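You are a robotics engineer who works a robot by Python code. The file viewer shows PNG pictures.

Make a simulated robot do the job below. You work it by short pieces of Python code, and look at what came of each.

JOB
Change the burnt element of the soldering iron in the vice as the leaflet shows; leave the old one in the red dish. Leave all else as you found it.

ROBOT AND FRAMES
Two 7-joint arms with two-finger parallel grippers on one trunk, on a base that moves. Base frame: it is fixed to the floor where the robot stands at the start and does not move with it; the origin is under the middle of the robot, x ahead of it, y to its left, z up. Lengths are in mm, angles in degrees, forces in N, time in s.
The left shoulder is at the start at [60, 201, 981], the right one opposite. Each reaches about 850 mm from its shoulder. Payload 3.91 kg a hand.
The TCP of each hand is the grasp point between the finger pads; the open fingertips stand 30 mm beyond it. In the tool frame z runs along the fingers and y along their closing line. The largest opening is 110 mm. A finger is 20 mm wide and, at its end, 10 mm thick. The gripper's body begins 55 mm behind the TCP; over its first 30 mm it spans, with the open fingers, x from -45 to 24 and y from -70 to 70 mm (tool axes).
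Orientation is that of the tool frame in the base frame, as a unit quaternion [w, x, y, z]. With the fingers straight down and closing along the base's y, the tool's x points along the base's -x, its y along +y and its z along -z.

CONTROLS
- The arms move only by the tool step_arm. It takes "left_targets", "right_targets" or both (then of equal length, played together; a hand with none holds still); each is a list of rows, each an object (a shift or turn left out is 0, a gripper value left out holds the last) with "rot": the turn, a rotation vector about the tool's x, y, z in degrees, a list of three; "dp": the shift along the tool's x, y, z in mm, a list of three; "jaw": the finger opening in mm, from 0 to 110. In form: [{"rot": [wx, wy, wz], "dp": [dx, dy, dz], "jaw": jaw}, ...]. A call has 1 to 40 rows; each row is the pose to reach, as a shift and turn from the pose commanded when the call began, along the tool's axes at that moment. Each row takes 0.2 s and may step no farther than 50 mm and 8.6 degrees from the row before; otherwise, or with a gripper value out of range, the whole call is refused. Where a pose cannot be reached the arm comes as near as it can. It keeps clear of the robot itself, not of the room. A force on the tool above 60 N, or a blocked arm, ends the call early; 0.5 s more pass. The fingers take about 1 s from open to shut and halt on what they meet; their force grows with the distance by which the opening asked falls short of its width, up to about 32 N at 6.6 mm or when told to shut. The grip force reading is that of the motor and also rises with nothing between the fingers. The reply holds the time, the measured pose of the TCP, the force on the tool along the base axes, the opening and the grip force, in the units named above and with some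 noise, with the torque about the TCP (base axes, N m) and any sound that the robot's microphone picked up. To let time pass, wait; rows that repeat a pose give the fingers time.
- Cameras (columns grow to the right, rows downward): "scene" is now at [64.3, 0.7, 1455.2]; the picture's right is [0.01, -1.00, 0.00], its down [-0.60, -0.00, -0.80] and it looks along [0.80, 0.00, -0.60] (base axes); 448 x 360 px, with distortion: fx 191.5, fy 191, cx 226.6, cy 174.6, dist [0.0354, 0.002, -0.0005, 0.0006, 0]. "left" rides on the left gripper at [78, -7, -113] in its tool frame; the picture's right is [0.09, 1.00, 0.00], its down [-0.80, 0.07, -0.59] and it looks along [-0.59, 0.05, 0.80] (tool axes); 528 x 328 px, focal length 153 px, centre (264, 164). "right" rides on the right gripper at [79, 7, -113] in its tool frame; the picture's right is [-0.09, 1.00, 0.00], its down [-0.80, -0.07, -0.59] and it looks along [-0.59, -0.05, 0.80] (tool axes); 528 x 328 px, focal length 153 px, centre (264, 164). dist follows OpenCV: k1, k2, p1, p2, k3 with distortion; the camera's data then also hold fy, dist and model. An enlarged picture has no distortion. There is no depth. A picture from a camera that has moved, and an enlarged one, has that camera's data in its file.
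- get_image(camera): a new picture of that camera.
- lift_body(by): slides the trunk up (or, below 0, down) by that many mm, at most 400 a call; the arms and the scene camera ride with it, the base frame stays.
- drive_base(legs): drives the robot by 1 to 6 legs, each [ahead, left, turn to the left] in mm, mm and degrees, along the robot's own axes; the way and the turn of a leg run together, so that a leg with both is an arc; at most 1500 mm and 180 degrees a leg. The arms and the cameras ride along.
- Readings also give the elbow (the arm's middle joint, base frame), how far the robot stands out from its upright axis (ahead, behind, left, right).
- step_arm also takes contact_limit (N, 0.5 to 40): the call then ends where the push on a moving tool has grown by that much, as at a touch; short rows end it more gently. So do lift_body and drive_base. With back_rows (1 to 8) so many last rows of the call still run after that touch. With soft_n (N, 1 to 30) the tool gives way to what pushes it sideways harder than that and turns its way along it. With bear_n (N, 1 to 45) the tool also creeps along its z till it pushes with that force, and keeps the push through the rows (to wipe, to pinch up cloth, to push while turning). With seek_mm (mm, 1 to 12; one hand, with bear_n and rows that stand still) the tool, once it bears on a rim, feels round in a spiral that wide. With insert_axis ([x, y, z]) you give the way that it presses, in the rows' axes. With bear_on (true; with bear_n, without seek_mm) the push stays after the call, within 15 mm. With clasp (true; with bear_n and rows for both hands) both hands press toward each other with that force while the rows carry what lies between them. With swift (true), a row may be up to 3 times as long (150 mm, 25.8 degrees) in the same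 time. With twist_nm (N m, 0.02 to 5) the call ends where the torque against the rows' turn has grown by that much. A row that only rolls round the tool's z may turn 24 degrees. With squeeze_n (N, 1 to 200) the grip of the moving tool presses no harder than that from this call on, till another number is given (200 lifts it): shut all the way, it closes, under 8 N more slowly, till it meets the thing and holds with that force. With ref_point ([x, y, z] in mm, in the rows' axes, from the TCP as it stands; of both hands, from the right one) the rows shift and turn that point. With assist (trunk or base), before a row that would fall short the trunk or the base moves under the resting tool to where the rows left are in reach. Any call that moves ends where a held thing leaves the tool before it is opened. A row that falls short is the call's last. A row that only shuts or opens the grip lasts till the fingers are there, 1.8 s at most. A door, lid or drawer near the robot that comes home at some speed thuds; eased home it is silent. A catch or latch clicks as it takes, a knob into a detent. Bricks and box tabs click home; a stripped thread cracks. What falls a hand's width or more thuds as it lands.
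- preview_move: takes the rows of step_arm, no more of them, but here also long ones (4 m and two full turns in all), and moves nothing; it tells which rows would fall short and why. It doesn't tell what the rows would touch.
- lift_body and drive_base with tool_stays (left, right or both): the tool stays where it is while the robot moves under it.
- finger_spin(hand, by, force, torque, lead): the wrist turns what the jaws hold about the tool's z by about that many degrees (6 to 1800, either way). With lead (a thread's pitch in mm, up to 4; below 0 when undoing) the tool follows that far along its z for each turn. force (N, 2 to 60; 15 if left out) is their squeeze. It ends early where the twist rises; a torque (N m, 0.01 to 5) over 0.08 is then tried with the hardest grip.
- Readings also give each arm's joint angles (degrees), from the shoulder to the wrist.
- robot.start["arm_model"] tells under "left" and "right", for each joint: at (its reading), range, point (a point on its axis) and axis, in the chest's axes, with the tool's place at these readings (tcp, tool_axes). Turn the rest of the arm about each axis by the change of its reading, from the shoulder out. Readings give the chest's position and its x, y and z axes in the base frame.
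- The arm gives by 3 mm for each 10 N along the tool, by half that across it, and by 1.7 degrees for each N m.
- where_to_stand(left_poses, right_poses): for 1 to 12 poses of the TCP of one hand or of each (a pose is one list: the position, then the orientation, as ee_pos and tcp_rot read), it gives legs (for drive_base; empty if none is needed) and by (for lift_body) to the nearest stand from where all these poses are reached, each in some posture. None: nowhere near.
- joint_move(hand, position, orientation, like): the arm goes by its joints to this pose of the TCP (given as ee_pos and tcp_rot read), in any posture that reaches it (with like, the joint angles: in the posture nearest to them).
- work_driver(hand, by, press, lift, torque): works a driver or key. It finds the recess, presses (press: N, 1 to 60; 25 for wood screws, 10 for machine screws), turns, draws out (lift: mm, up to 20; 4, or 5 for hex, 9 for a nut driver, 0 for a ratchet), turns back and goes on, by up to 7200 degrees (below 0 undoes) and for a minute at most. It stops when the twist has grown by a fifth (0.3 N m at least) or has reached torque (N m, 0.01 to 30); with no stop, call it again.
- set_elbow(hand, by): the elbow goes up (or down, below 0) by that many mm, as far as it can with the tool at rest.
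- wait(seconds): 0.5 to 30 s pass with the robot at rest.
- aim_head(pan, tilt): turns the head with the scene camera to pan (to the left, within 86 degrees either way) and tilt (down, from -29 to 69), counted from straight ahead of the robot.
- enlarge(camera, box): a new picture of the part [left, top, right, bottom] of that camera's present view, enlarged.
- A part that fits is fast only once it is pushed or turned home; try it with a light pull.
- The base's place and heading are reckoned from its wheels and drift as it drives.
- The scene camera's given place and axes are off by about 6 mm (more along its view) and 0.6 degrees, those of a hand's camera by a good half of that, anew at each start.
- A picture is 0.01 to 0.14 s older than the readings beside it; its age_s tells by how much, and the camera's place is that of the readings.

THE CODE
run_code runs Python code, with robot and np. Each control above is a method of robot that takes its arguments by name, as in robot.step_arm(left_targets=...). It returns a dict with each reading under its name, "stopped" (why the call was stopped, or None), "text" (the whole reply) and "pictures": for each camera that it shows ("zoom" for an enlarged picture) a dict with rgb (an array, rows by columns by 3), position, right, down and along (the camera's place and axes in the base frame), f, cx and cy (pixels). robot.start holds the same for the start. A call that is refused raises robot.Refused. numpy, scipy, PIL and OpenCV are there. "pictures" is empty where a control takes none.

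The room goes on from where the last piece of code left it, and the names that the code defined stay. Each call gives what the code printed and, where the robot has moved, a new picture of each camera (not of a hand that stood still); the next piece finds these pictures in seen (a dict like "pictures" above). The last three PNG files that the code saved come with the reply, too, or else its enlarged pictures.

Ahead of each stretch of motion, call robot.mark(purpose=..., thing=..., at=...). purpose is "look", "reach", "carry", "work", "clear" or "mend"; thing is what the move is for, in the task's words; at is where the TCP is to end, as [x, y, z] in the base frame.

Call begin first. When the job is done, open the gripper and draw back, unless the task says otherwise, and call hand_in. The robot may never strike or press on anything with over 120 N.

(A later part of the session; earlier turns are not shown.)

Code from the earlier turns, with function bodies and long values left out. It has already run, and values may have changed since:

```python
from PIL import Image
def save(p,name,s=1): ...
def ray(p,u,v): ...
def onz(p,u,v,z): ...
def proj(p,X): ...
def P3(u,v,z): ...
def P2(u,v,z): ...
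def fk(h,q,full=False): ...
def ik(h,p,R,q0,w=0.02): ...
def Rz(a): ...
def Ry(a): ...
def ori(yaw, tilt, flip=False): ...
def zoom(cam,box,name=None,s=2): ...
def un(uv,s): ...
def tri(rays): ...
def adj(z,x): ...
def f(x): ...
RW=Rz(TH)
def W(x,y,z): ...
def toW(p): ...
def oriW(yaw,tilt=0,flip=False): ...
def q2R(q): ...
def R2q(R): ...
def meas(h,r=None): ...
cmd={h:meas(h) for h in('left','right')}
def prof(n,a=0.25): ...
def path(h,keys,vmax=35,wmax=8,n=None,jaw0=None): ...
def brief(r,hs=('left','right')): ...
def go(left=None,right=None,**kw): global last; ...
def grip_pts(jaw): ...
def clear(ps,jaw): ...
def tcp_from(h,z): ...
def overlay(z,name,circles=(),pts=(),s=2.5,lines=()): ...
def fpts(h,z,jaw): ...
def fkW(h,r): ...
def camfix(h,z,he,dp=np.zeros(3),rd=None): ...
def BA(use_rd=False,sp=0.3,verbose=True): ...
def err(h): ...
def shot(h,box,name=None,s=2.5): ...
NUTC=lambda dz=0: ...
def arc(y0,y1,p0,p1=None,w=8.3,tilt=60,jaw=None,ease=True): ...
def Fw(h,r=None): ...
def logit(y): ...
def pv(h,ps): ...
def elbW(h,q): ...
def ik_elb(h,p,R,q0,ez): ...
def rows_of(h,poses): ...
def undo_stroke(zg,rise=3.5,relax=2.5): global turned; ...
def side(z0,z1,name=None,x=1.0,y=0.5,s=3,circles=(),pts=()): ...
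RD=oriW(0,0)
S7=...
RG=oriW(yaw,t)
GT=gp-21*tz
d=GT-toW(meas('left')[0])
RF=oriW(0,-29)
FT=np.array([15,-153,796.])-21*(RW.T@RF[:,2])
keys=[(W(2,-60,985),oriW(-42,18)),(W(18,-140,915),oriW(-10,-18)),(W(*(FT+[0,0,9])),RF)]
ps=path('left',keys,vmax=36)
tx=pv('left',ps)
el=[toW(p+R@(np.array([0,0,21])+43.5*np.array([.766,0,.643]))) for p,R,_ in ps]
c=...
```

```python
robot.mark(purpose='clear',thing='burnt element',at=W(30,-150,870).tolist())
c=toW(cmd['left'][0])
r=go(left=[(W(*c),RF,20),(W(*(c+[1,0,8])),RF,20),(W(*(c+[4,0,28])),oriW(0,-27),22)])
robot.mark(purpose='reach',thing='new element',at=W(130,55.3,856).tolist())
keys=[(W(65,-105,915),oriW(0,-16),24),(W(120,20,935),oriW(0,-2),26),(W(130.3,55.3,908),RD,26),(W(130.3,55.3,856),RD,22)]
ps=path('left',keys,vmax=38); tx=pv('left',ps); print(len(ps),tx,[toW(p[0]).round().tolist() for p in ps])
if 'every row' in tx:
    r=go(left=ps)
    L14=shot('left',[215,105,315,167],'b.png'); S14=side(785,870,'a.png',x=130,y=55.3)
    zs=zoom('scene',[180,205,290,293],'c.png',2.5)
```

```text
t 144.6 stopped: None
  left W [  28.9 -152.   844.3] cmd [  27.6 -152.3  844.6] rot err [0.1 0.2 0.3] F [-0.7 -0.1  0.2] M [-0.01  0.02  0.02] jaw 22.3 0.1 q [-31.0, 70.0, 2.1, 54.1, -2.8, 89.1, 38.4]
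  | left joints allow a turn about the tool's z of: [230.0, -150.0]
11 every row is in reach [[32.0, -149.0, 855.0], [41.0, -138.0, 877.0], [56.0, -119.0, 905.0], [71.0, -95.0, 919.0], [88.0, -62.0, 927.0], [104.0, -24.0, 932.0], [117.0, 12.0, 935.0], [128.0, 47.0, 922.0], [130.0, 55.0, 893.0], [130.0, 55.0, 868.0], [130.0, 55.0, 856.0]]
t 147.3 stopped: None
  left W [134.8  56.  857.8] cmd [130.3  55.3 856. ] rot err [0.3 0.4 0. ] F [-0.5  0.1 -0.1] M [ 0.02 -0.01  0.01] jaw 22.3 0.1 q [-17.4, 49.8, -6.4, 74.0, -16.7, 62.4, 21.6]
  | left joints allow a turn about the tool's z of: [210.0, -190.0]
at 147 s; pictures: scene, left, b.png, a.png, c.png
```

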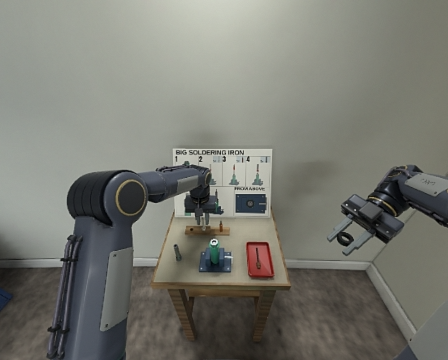

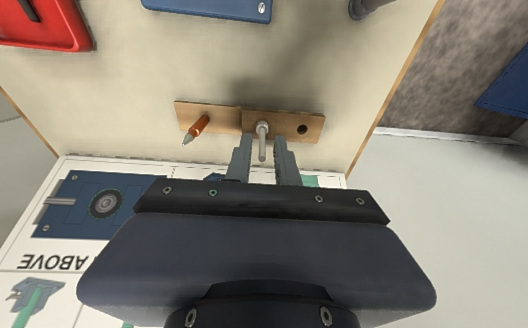

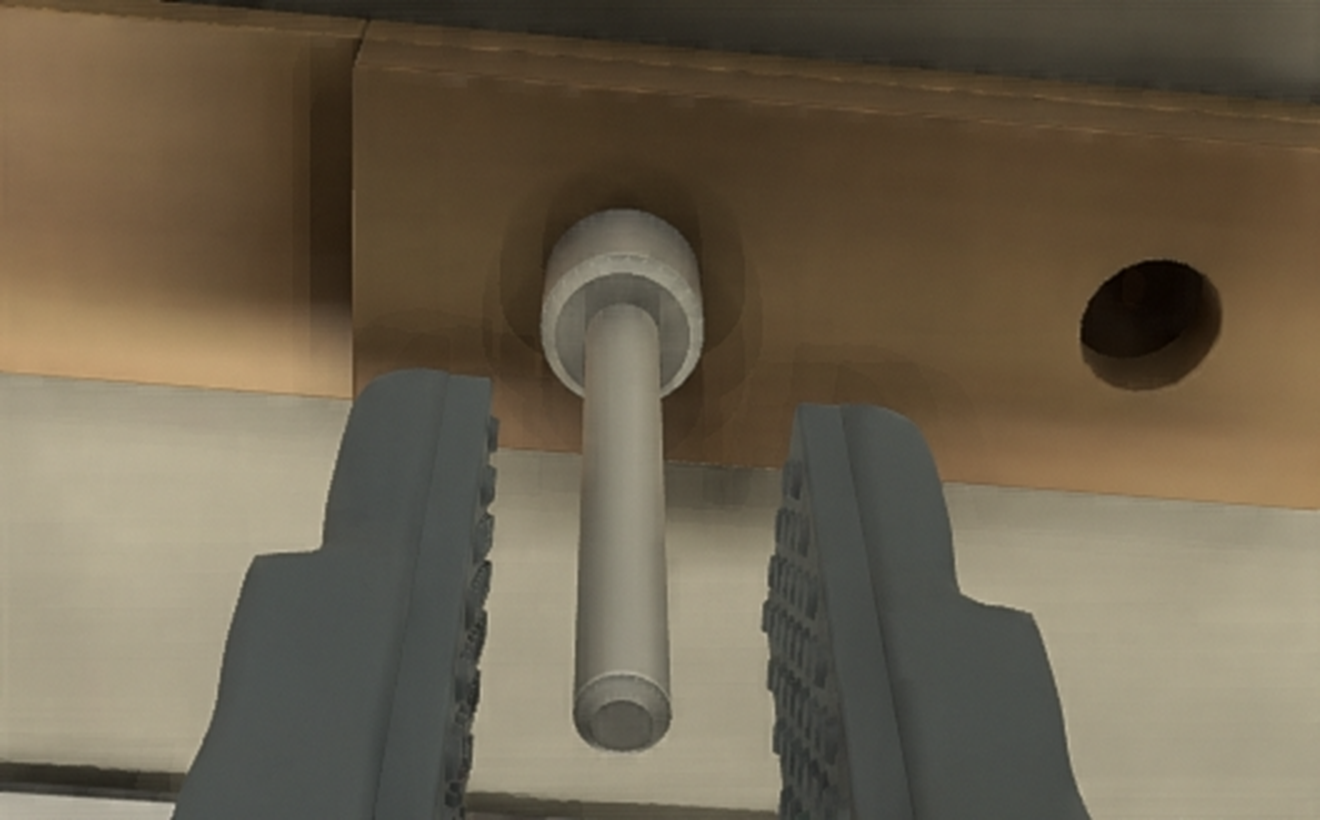

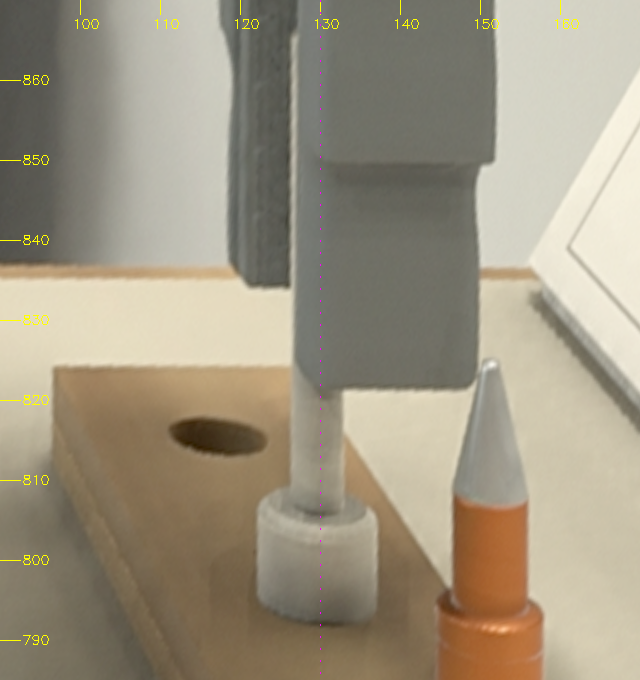

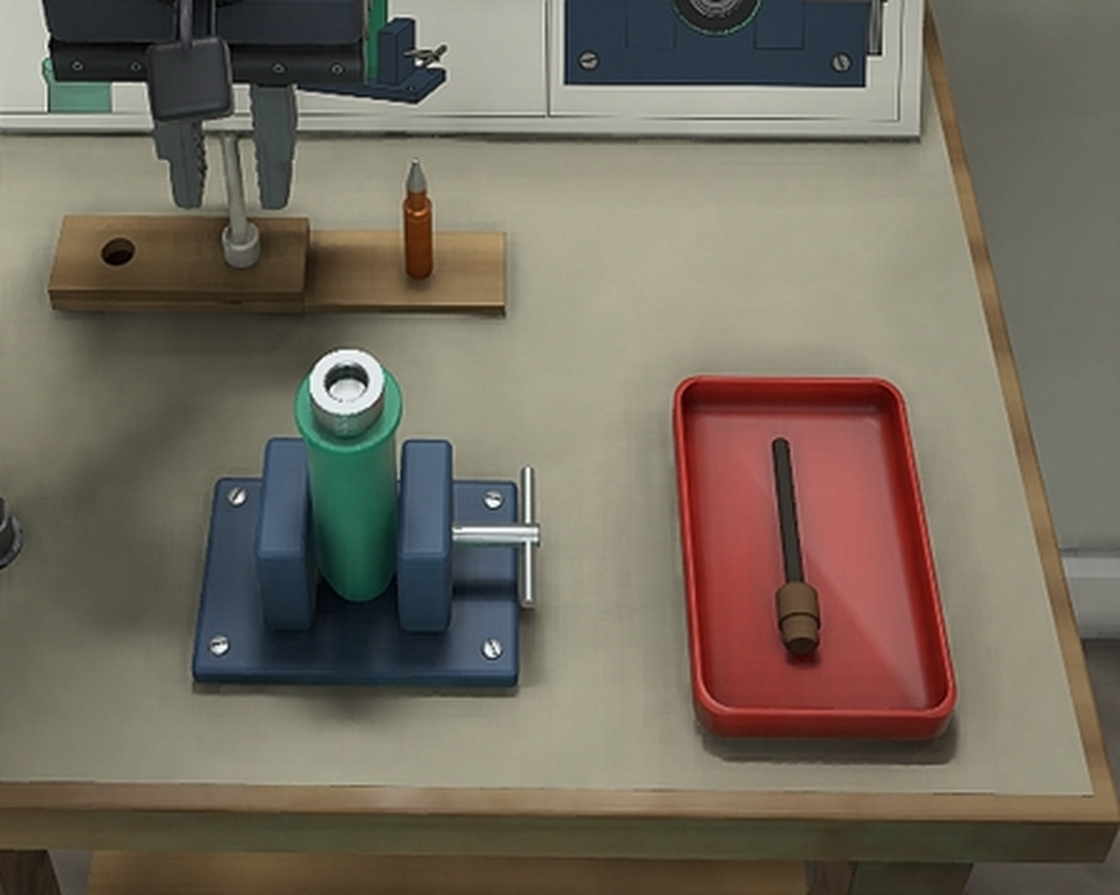

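```python
c=toW(cmd['left'][0])+[-4.2,-0.4,-1]
r=go(left=[(W(*c),RD,14),(W(*c),RD,10),(W(*c),RD,0),(W(*c),RD,0),(W(*c),RD,0)],squeeze_n=20)
EL_GRIP=toW(meas('left')[0]); L15=shot('left',[215,105,315,167],'b.png'); S15=side(785,870,x=130,y=55.3)
if np.linalg.norm(Fw('left'))<8:
    robot.mark(purpose='carry',thing='new element',at=W(0.6,0.5,965).tolist())
    r=go(left=[(W(*(c+[0,0,d])),RD) for d in (2,6,11,16,21)],contact_limit=10)
    S16=side(785,870,x=130,y=55.3); Image.fromarray(np.hstack([S15['im'],S16['im']])).save('a.png')
```

```text
t 149.2 stopped: None
  left W [128.6  55.5 857.1] cmd [126.1  54.9 855. ] rot err [-0.2  0.2 -0.1] F [ 0.3 -0.6  2.6] M [-0.07 -0.04 -0.01] jaw 5.6 19.8 q [-17.5, 48.9, -6.4, 76.1, -16.7, 60.8, 22.0]
  | left joints allow a turn about the tool's z of: [220.0, -190.0]
t 150.6 stopped: None
  left W [125.9  53.2 874.4] cmd [126.1  54.9 876. ] rot err [-0.1  0.1 -0.1] F [ 0.9  0.5 -0.3] M [0.   0.01 0.  ] jaw 5.6 19.5 q [-18.4, 47.4, -6.3, 75.4, -16.5, 63.4, 22.2]
  | left joints allow a turn about the tool's z of: [220.0, -190.0]
at 151 s; pictures: scene, left, b.png, a.png
```

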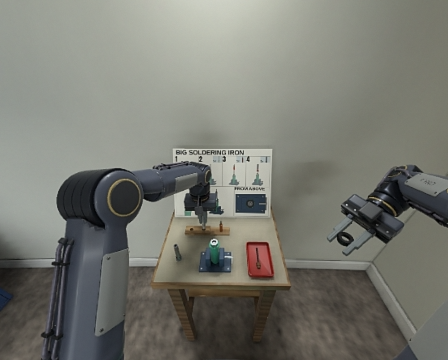

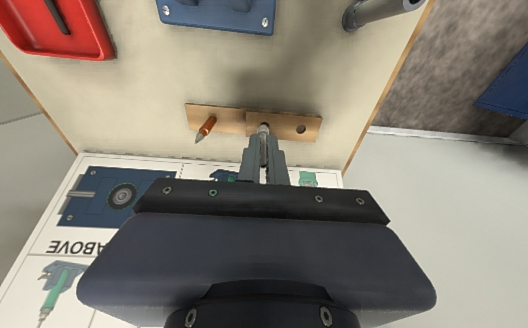

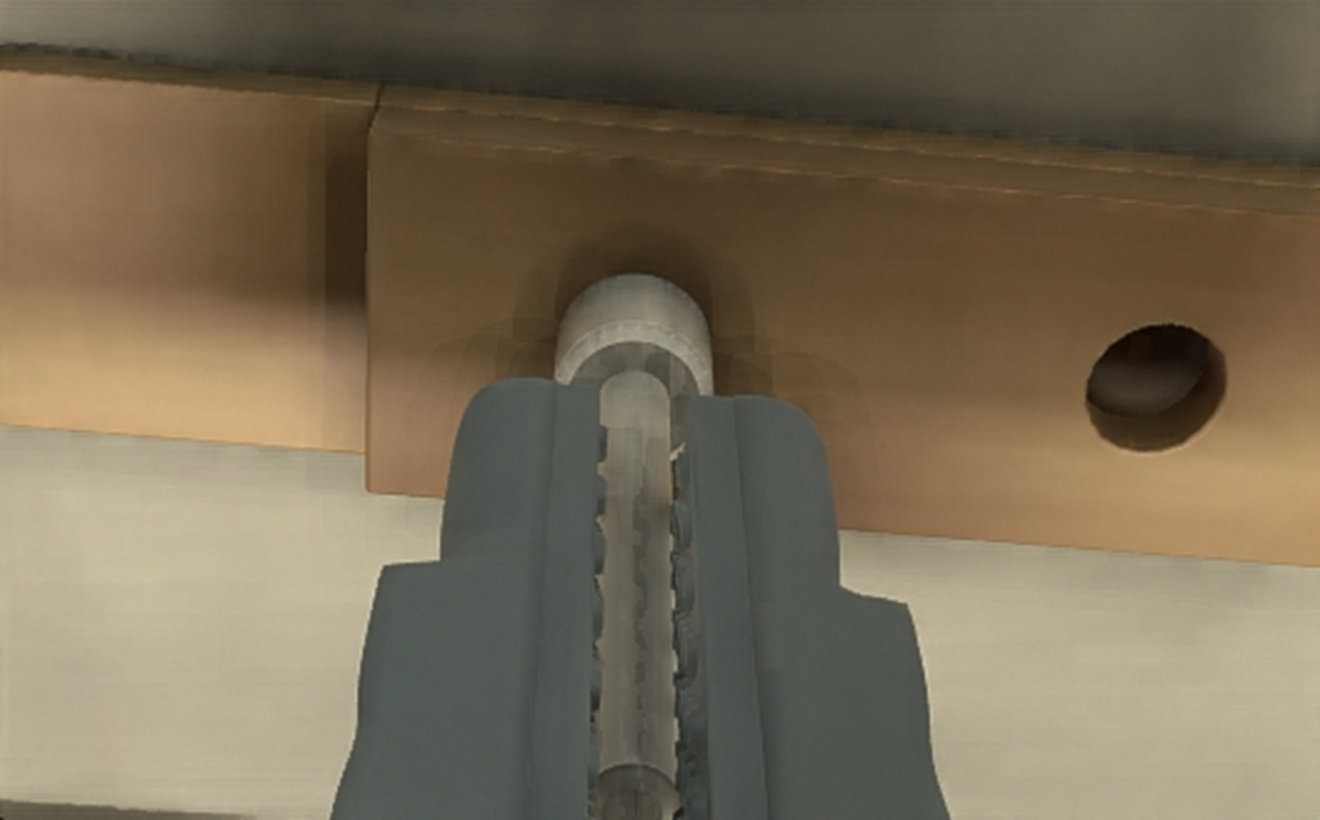

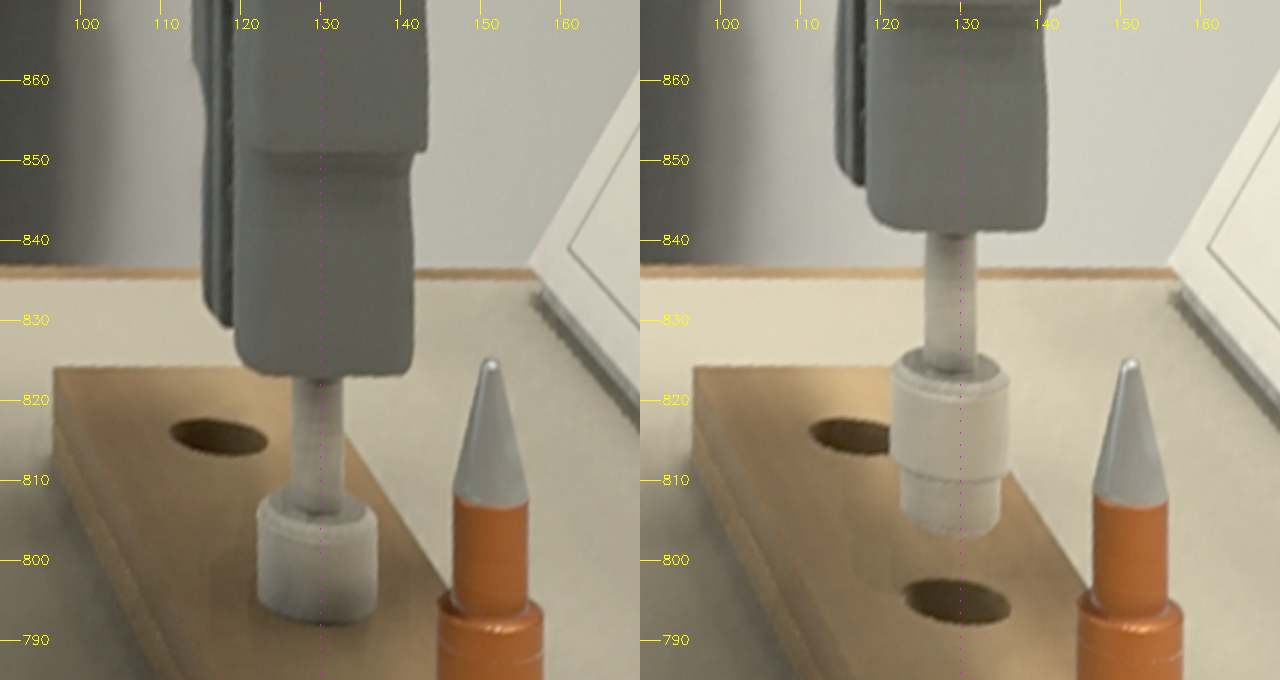

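```python
keys=[(W(110,47,955),RD),(W(45,18,995),RD),(W(-2.3,0.5,978.5),RD)]
ps=path('left',keys,vmax=32); print([toW(p[0]).round().tolist() for p in ps])
r=go(left=ps)
S17=side(885,965,'a.png'); L17=shot('left',[220,100,308,155],'b.png')
```

```text
[[126.0, 55.0, 887.0], [123.0, 53.0, 912.0], [116.0, 50.0, 941.0], [105.0, 45.0, 963.0], [82.0, 34.0, 982.0], [53.0, 21.0, 994.0], [27.0, 11.0, 992.0], [6.0, 3.0, 984.0], [-2.0, 0.0, 978.0]]
t 152.9 stopped: None
  left W [-1.200e+00 -2.000e-01  9.783e+02] cmd [-2.300e+00  5.000e-01  9.785e+02] rot err [-0.1  0.1  0.2] F [-0.2  0.3 -0.6] M [0.01 0.01 0.03] jaw 5.6 19.5 q [-33.4, 27.7, -4.1, 93.2, -16.3, 70.0, 36.7]
  | left joints allow a turn about the tool's z of: [240.0, -200.0]
at 153 s; pictures: scene, left, a.png, b.png
```

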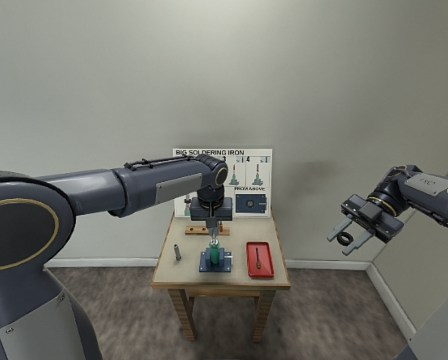

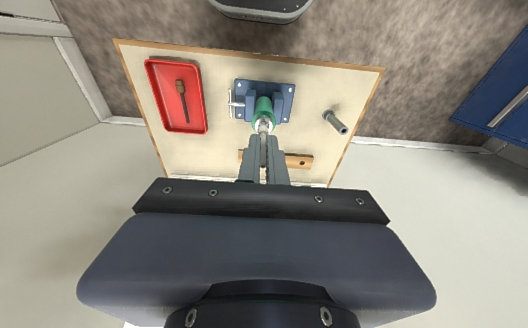

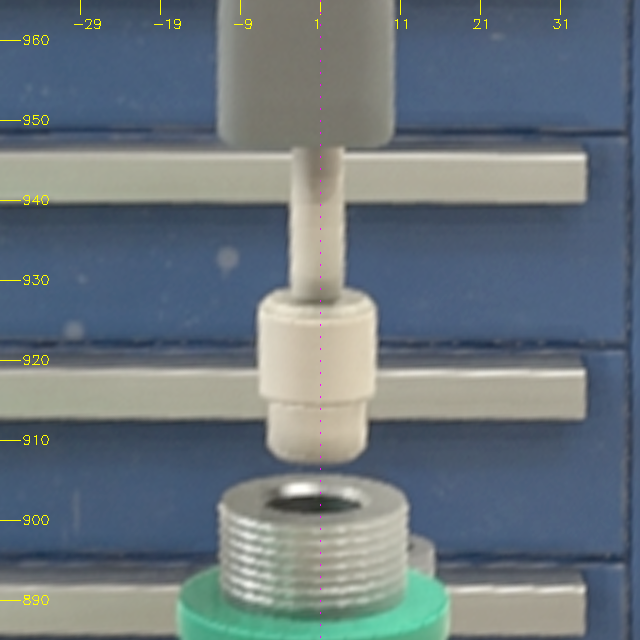

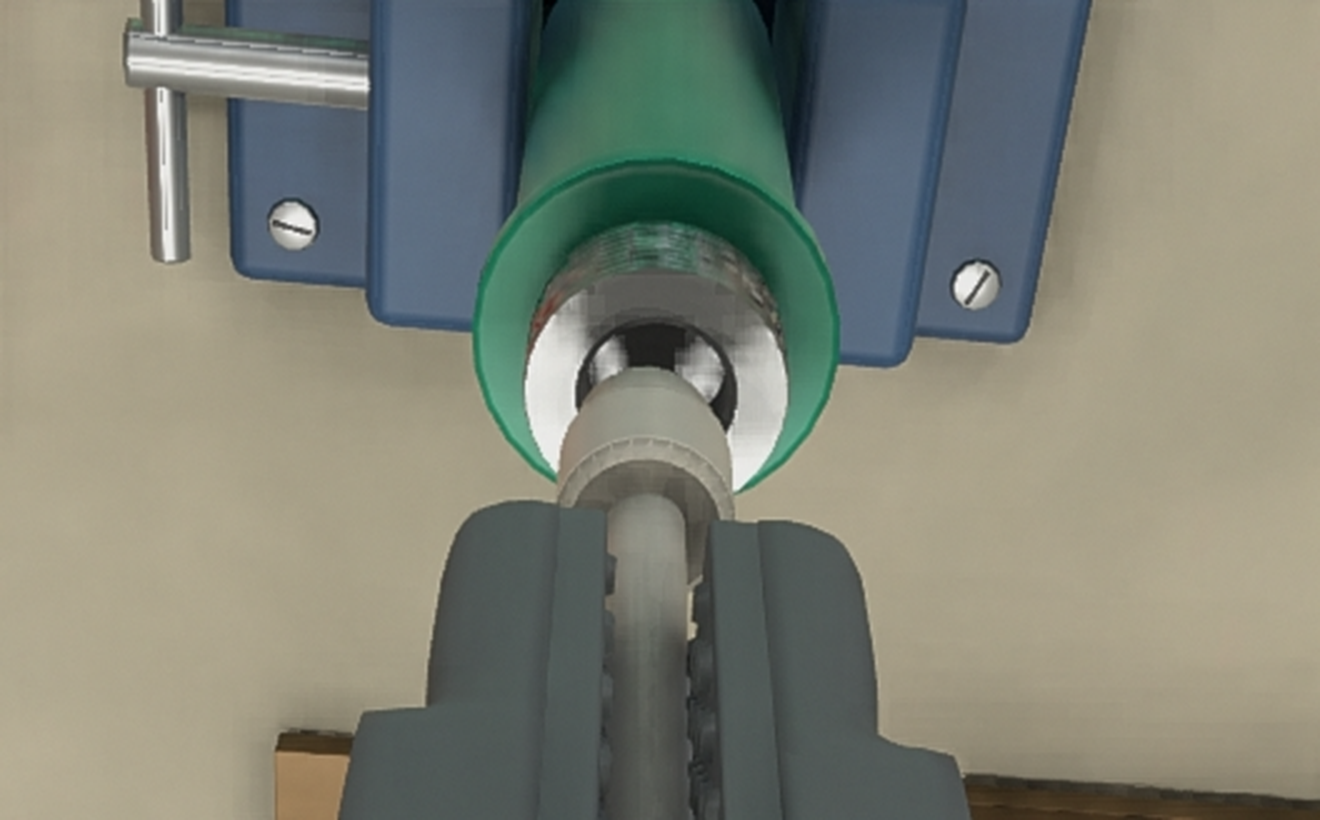

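```python
robot.mark(purpose='work',thing='new element: push into the socket',at=W(-1.6,0.7,966).tolist())
c=toW(cmd['left'][0])+[-0.4,0.9,0]
r=go(left=[(W(*(c-[0,0,d])),RD) for d in (1.5,3.5,5.5,7.5,9.5,11,12.5,14,15.5,17)],contact_limit=9)
S18=side(885,965); L18=shot('left',[220,100,308,155],'b.png')
Sref=S7['im'][int((1020-965)*8):,:]; Image.fromarray(np.hstack([S18['im'][:Sref.shape[0]],Sref])).save('a.png')
```

```text
t 155.1 stopped: None
  left W [ -1.2   1.  964.3] cmd [ -2.7   1.4 961.5] rot err [-0.  -0.1  0.2] F [ 2.  -2.   6.3] M [-0.01 -0.01  0.02] jaw 5.6 19.5 q [-33.0, 28.2, -4.3, 95.0, -16.7, 67.4, 36.9]
  | left joints allow a turn about the tool's z of: [240.0, -200.0] | heard: snap
at 155 s; pictures: scene, left, b.png, a.png
```

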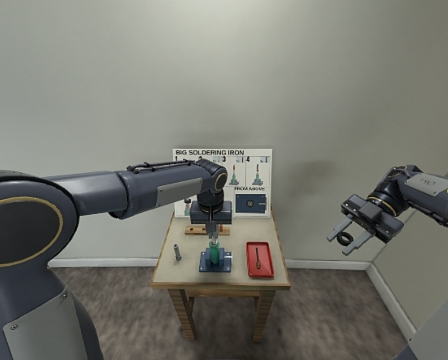

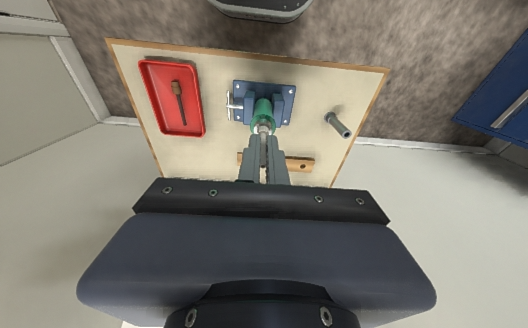

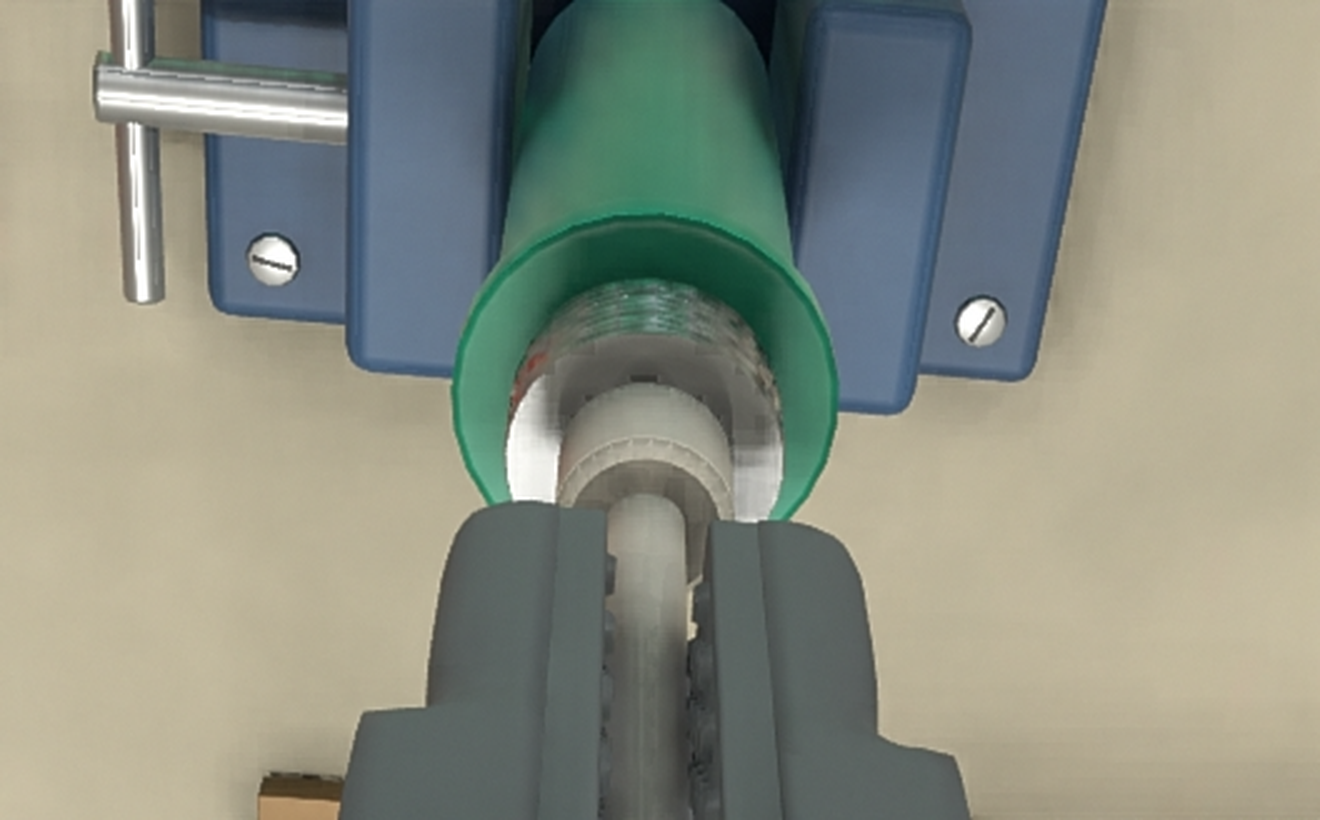

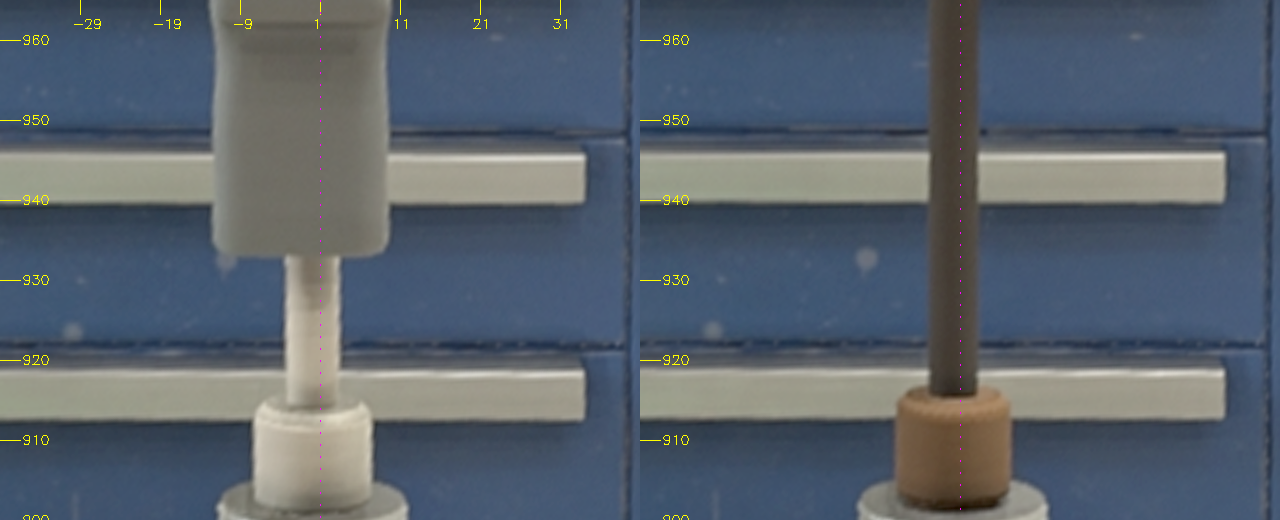

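```python
c=toW(cmd['left'][0])+[0.3,-0.3,0]
c[2]+=1.9+0.6
r=go(left=[(W(*c),RD)]*3)
f=Fw('left')
if f[2]>-2:
    c[2]+=min(1.2,0.3*(f[2]+3)); r=go(left=[(W(*c),RD)]*3)
S19=side(885,965); Image.fromarray(np.hstack([S18['im'],S19['im']])).save('a.png')
```

```text
t 155.8 stopped: None
  left W [ -1.1   1.1 964.3] cmd [ -2.4   1.1 964. ] rot err [0.  0.  0.2] F [ 1.2 -0.9  5.3] M [ 0.02 -0.03  0.03] jaw 5.6 19.4 q [-33.0, 28.3, -4.3, 94.8, -16.6, 67.6, 36.8]
  | left joints allow a turn about the tool's z of: [240.0, -200.0]
t 156.5 stopped: None
  left W [ -1.    1.  964.3] cmd [ -2.4   1.1 965.2] rot err [-0.2  0.   0.2] F [ 0.  -1.6 -1.3] M [ 0.   -0.04  0.05] jaw 5.6 19.5 q [-33.0, 28.3, -4.3, 94.8, -16.6, 67.7, 36.8]
  | left joints allow a turn about the tool's z of: [240.0, -200.0]
at 157 s; pictures: scene, a.png
```

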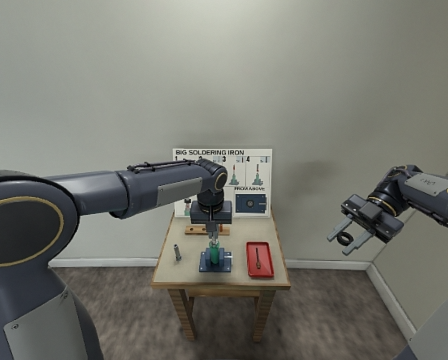

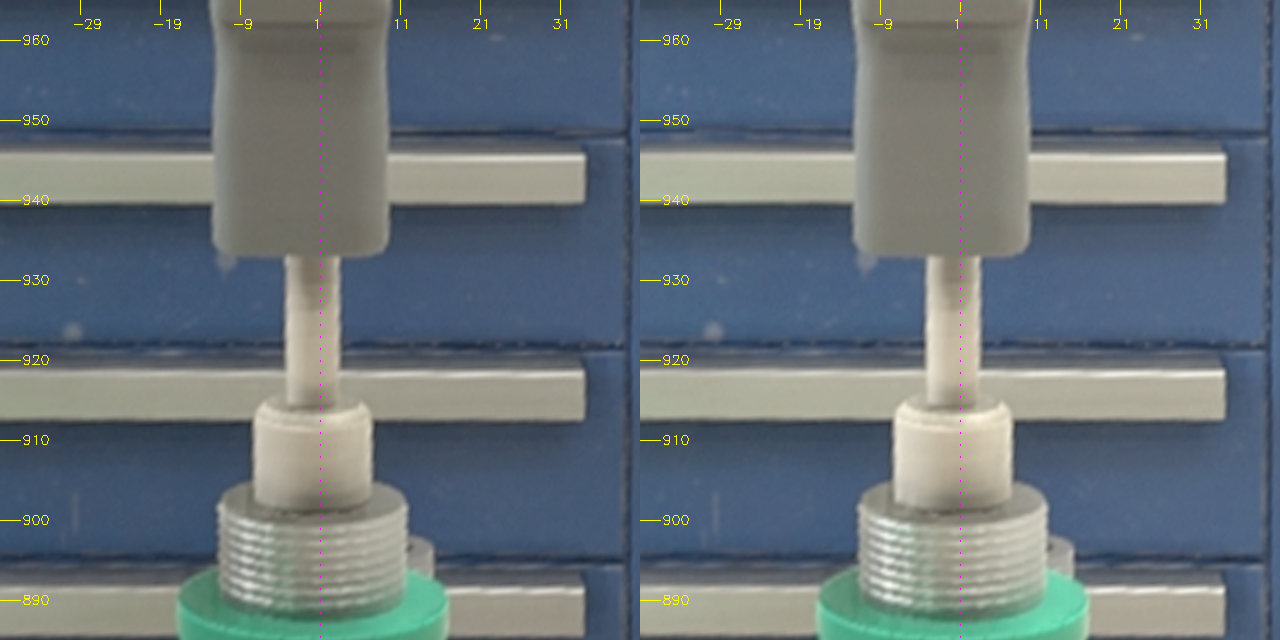

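```python
c=toW(cmd['left'][0])+[0,-0.2,0.55]
r=go(left=[(W(*c),RD)]*4)
S19=side(885,965); Image.fromarray(np.hstack([S18['im'],S19['im']])).save('a.png')
```

```text
t 157.4 stopped: None
  left W [ -1.    1.  964.3] cmd [-2.400e+00  9.000e-01  9.658e+02] rot err [-0.2  0.   0.2] F [ 1.  -0.6 -0.9] M [ 0.01 -0.06 -0.04] jaw 5.6 20.2 q [-33.0, 28.3, -4.3, 94.9, -16.6, 67.7, 36.8]
  | left joints allow a turn about the tool's z of: [240.0, -200.0]
at 157 s; pictures: scene, a.png
```

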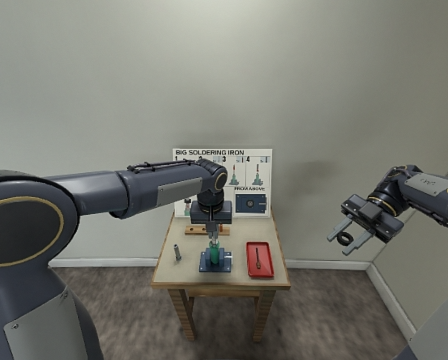

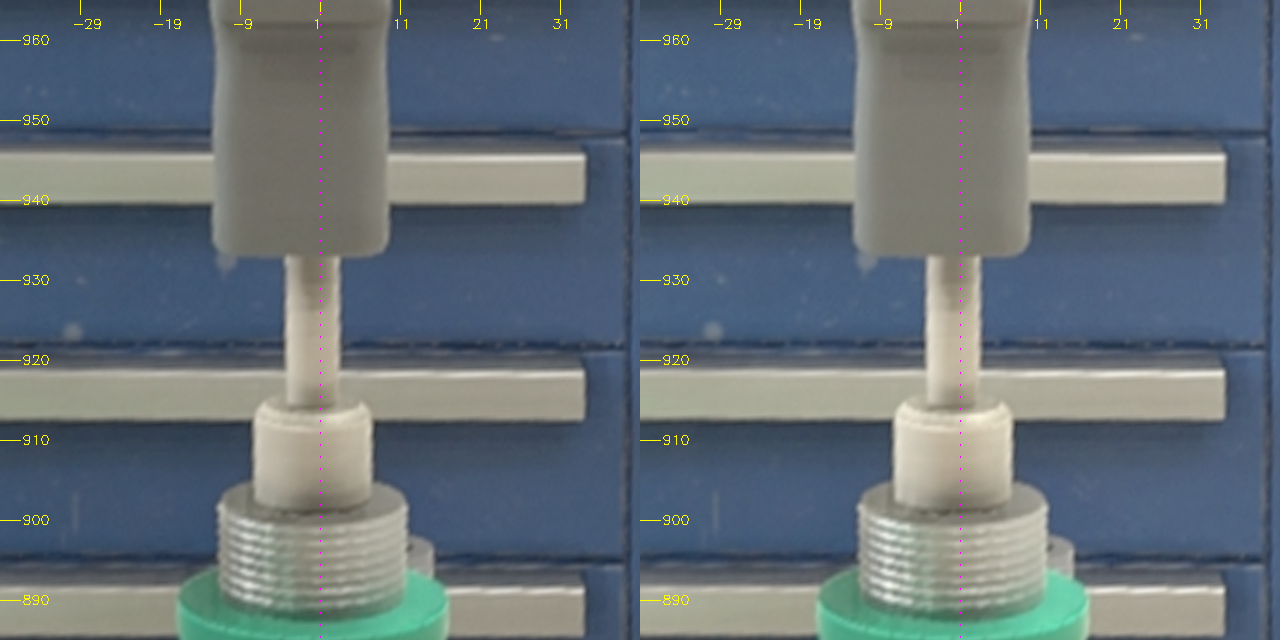

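```python
c=toW(cmd['left'][0])+[0.1,0,0.8]
r=go(left=[(W(*c),RD)]*4)
S19=side(885,965); Image.fromarray(np.hstack([S18['im'],S19['im']])).save('a.png')
```

```text
t 158.3 stopped: None
  left W [ -1.2   1.  964.3] cmd [-2.300e+00  9.000e-01  9.666e+02] rot err [-0.2  0.   0.2] F [ 2.8 -1.  -4.4] M [-0.07 -0.09 -0.02] jaw 5.6 19.0 q [-33.1, 28.2, -4.3, 95.0, -16.7, 67.5, 36.9]
  | left joints allow a turn about the tool's z of: [240.0, -200.0]
at 158 s; pictures: scene, a.png
```

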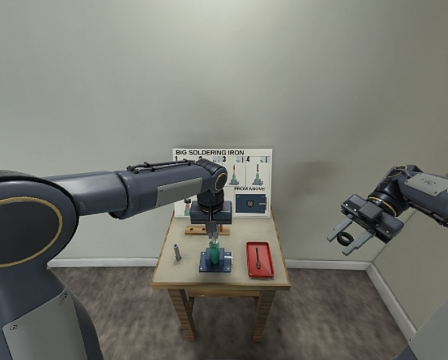

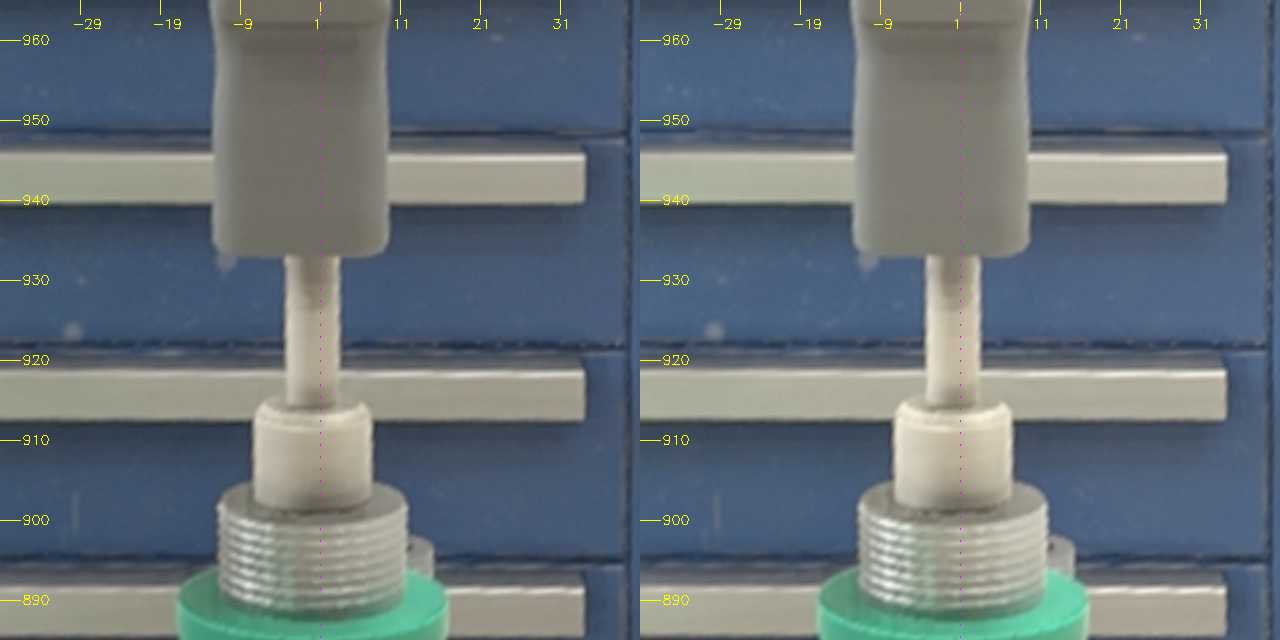

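```python
robot.mark(purpose='clear',thing='new element',at=W(-1,1,1015).tolist())
c=toW(cmd['left'][0])+[0.4,0,-1.3]
r=go(left=[(W(*c),RD,None),(W(*c),RD,26),(W(*(c+[0,0,10])),RD,26),(W(*(c+[0,0,32])),RD,26),(W(*(c+[4,0,52])),RD,26)])
robot.mark(purpose='reach',thing='tip',at=W(129.6,-15,833).tolist())
e=np.array([1.0,0.2,0])
keys=[(W(70,-8,1020),RD,26),(W(*(np.array([127,-15,950])-e)),RD,26),(W(*(np.array([129.6,-15,833])-e)),RD,22)]
ps=path('left',keys,vmax=38); print(clear(ps,26))
r=go(left=ps)
S20=side(775,850,'a.png',x=132.3,y=-15); L20=shot('left',[215,110,315,172],'b.png')
```

```text
t 160.2 stopped: None
  left W [4.1000e+00 5.0000e-01 1.0153e+03] cmd [2.1000e+00 9.0000e-01 1.0172e+03] rot err [ 0.1 -0.  -0.1] F [0.6 0.3 0.2] M [ 0.01 -0.04 -0.04] jaw 26.2 0.0 q [-34.2, 26.5, -3.7, 87.8, -15.9, 76.8, 35.9]
  | left joints allow a turn about the tool's z of: [240.0, -200.0]
[ 5. 22. 52. 80. 63. 36. 24. 25. 14.  3.]
t 163.2 stopped: None
  left W [131.4 -16.  833.8] cmd [128.6 -15.2 833. ] rot err [-0.2  0.3  0.1] F [ 0.2 -0.1 -0.2] M [0.   0.   0.03] jaw 21.9 0.0 q [-23.0, 56.5, -5.6, 70.8, -16.1, 60.7, 28.6]
  | left joints allow a turn about the tool's z of: [220.0, -180.0]
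at 163 s; pictures: scene, left, a.png, b.png
```

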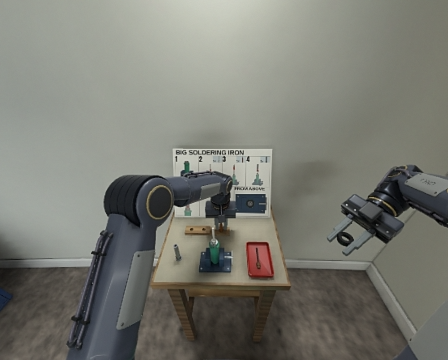

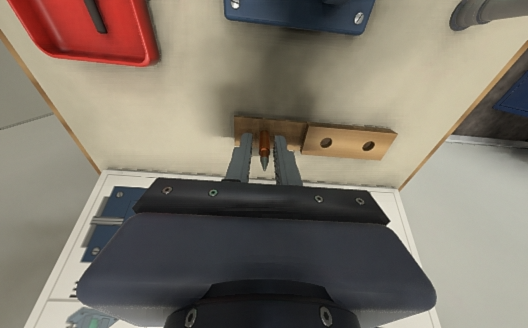

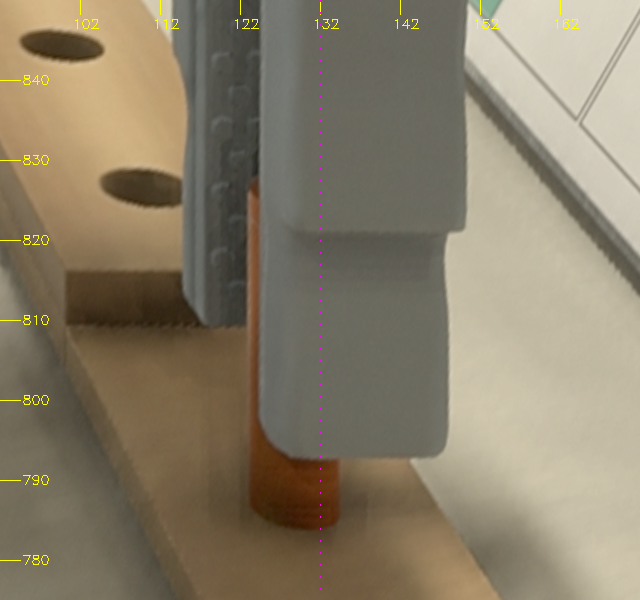

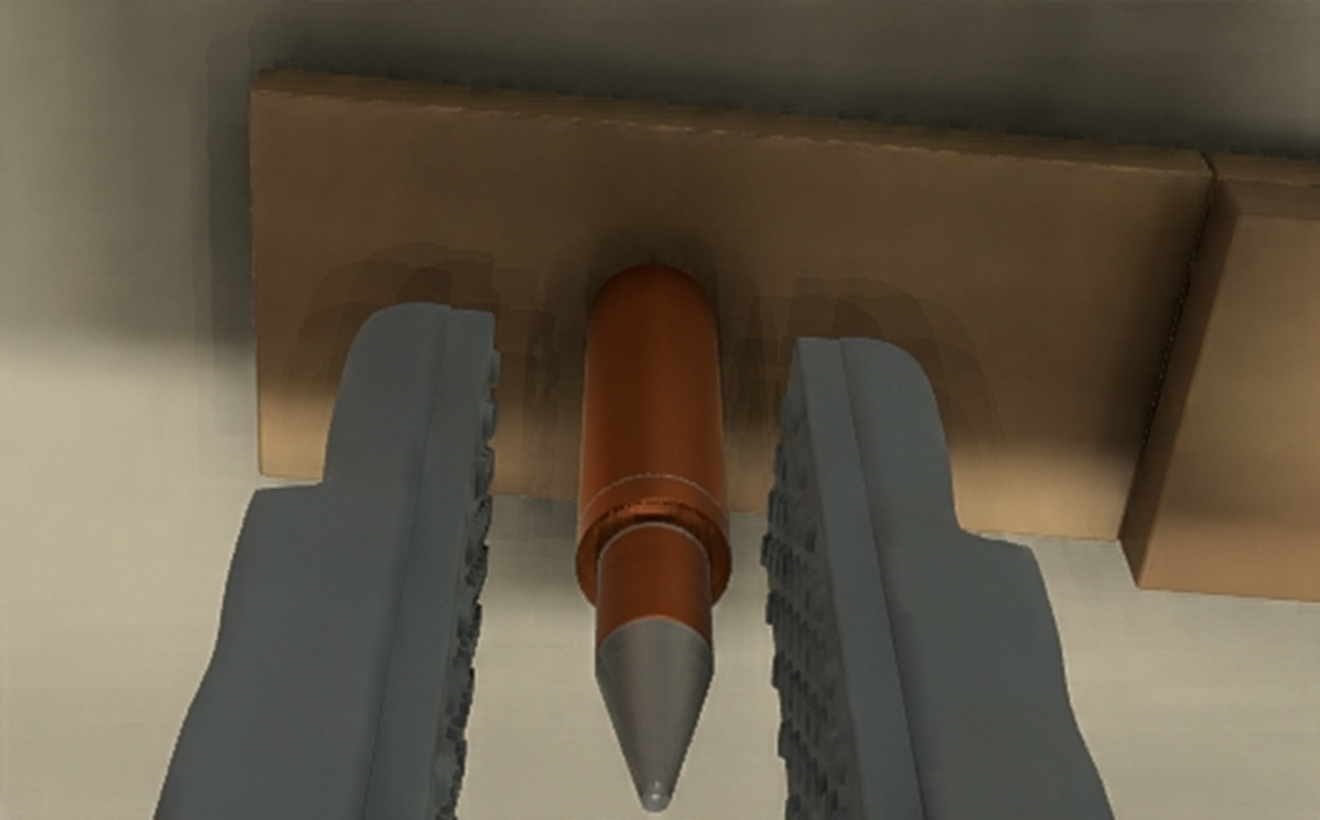

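```python
c=toW(cmd['left'][0])+[-2.0,1.5,-0.5]
r=go(left=[(W(*c),RD,17),(W(*c),RD,15),(W(*c),RD,0),(W(*c),RD,0),(W(*c),RD,0)],squeeze_n=24)
TIP_GRIP2=toW(meas('left')[0])
if np.linalg.norm(Fw('left'))<10:
    robot.mark(purpose='carry',thing='tip',at=W(0.5,0.7,984).tolist())
    c=c+np.r_[Fw('left')[:2]*0.15,0]
    r=go(left=[(W(*(c+[0,0,d])),RD) for d in (2,6,11,16,21,26)],contact_limit=14)
    if r['stopped'] is None:
        e=err('left')*[0.6,0.6,0]
        keys=[(W(122,-14,960),RD),(W(70,-7,1035),RD),(W(*(np.array([0.5,0.7,1028])-e)),RD)]
        ps=path('left',keys,vmax=38); print([toW(p[0]).round().tolist() for p in ps],clear(ps,10))
        r=go(left=ps)
        S21=side(940,1020,'a.png'); L21=shot('left',[220,105,308,160],'b.png')
```

```text
t 164.7 stopped: None
  left W [128.8 -14.5 832.7] cmd [126.6 -13.7 832.5] rot err [-0.   0.4  0.1] F [ 0.4 -0.1 -0.2] M [-0.   -0.01  0.01] jaw 10.2 22.1 q [-23.0, 56.2, -5.6, 71.4, -16.2, 60.6, 28.6]
  | left joints allow a turn about the tool's z of: [220.0, -180.0]
t 166.5 stopped: None
  left W [128.7 -14.  858.3] cmd [126.7 -13.7 858.5] rot err [-0.   0.4 -0.1] F [-0.6 -1.  -0.2] M [-0.   -0.03  0.  ] jaw 10.2 22.2 q [-23.7, 54.0, -5.5, 70.6, -15.9, 63.7, 28.4]
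  | left joints allow a turn about the tool's z of: [220.0, -180.0]
[[127.0, -14.0, 869.0], [126.0, -14.0, 893.0], [125.0, -14.0, 926.0], [122.0, -14.0, 957.0], [112.0, -13.0, 992.0], [90.0, -10.0, 1024.0], [65.0, -6.0, 1035.0], [35.0, -3.0, 1034.0], [10.0, -0.0, 1030.0], [-1.0, 1.0, 1028.0]] [24. 23. 27. 51. 83. 73. 47. 17.  0.  0.]
t 168.9 stopped: None
  left W [   1.5    2.  1029. ] cmd [-7.000e-01  9.000e-01  1.028e+03] rot err [-0.   0.5  0. ] F [-0.2 -0.3 -0.6] M [ 0.01 -0.03  0.01] jaw 10.2 21.5 q [-34.9, 25.8, -4.2, 86.2, -15.4, 79.3, 35.4]
  | left joints allow a turn about the tool's z of: [240.0, -200.0]
at 169 s; pictures: scene, left, a.png, b.png
```

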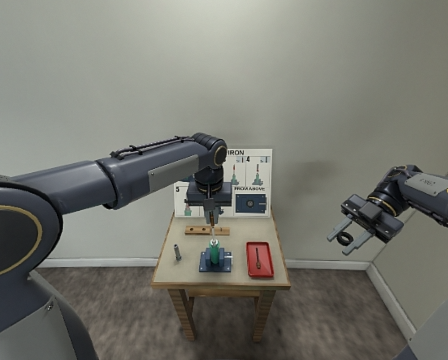

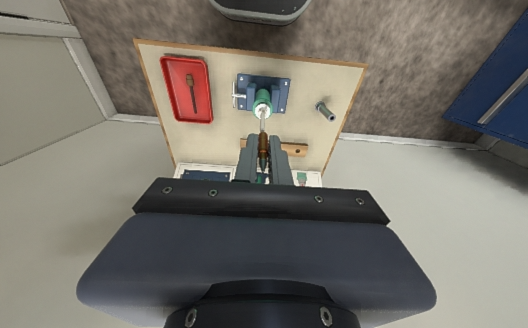

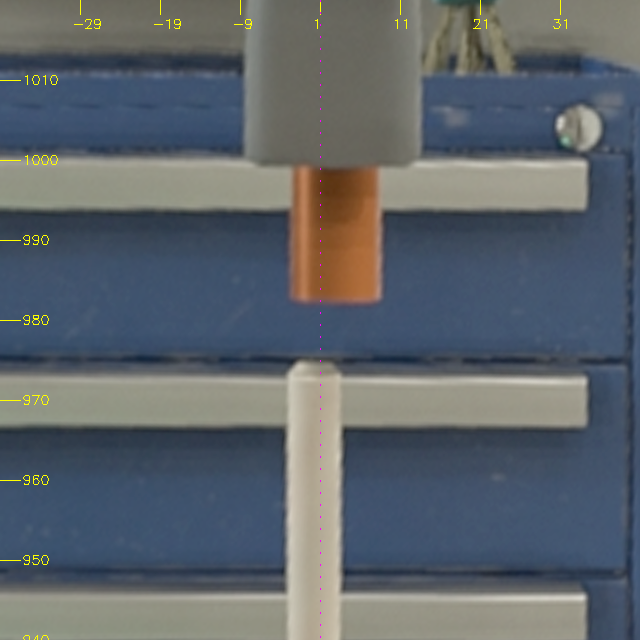

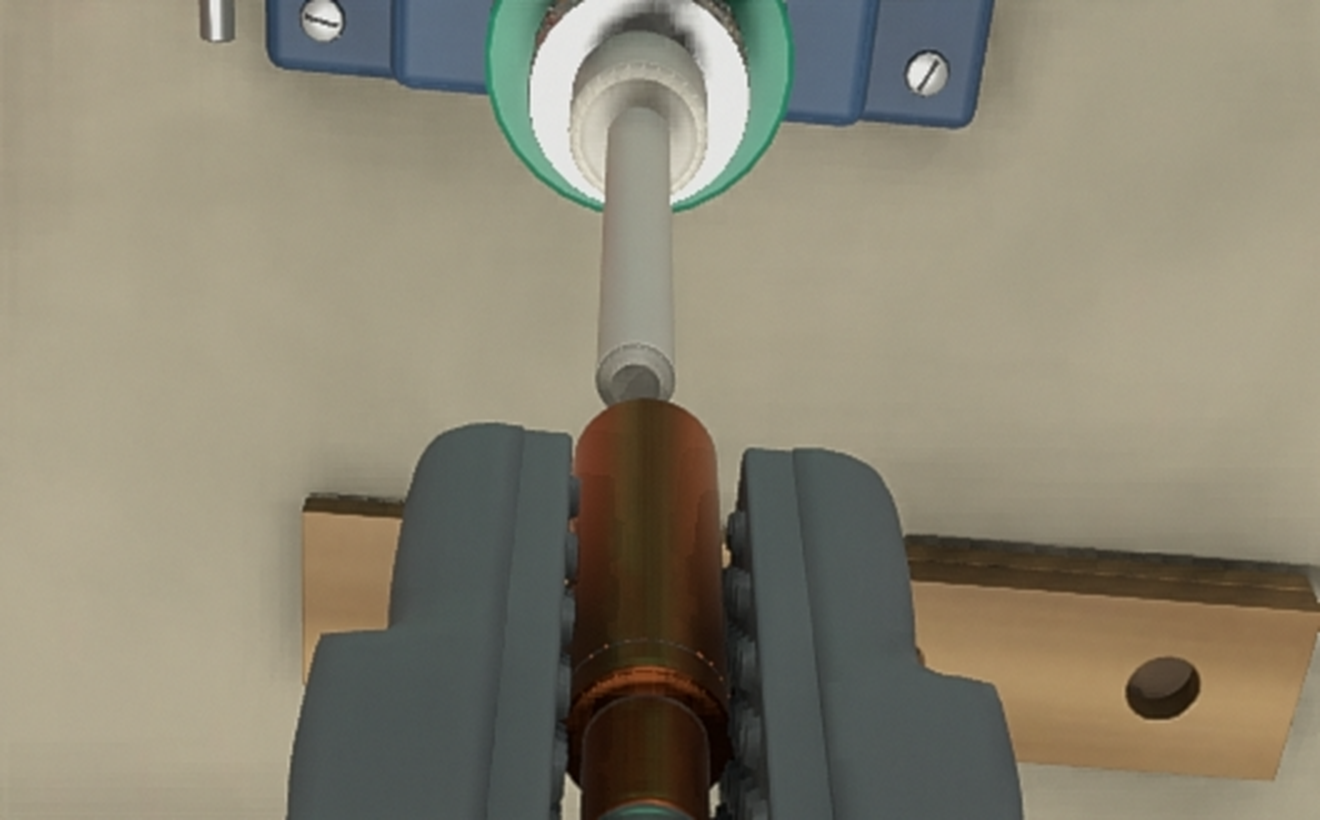

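```python
RD2=RW@Ry(-0.35)@RW.T@RD
c=toW(cmd['left'][0])+[-2.7-0.3,-1.05,-6]
r=go(left=[(W(*(c+[0.8,0.3,3])),RD2),(W(*c),RD2)])
S21=side(940,1020,'a.png'); L21=shot('left',[220,105,308,160],'b.png')
```

```text
t 169.6 stopped: None
  left W [-6.0000e-01 -1.4000e+00  1.0224e+03] cmd [-3.700e+00 -2.000e-01  1.022e+03] rot err [0.1 0.2 0.2] F [ 0.1  0.4 -0.1] M [ 0.01 -0.01 -0.01] jaw 10.2 22.4 q [-35.4, 25.7, -4.2, 87.7, -15.7, 77.7, 36.3]
  | left joints allow a turn about the tool's z of: [240.0, -200.0]
at 170 s; pictures: scene, left, a.png, b.png
```

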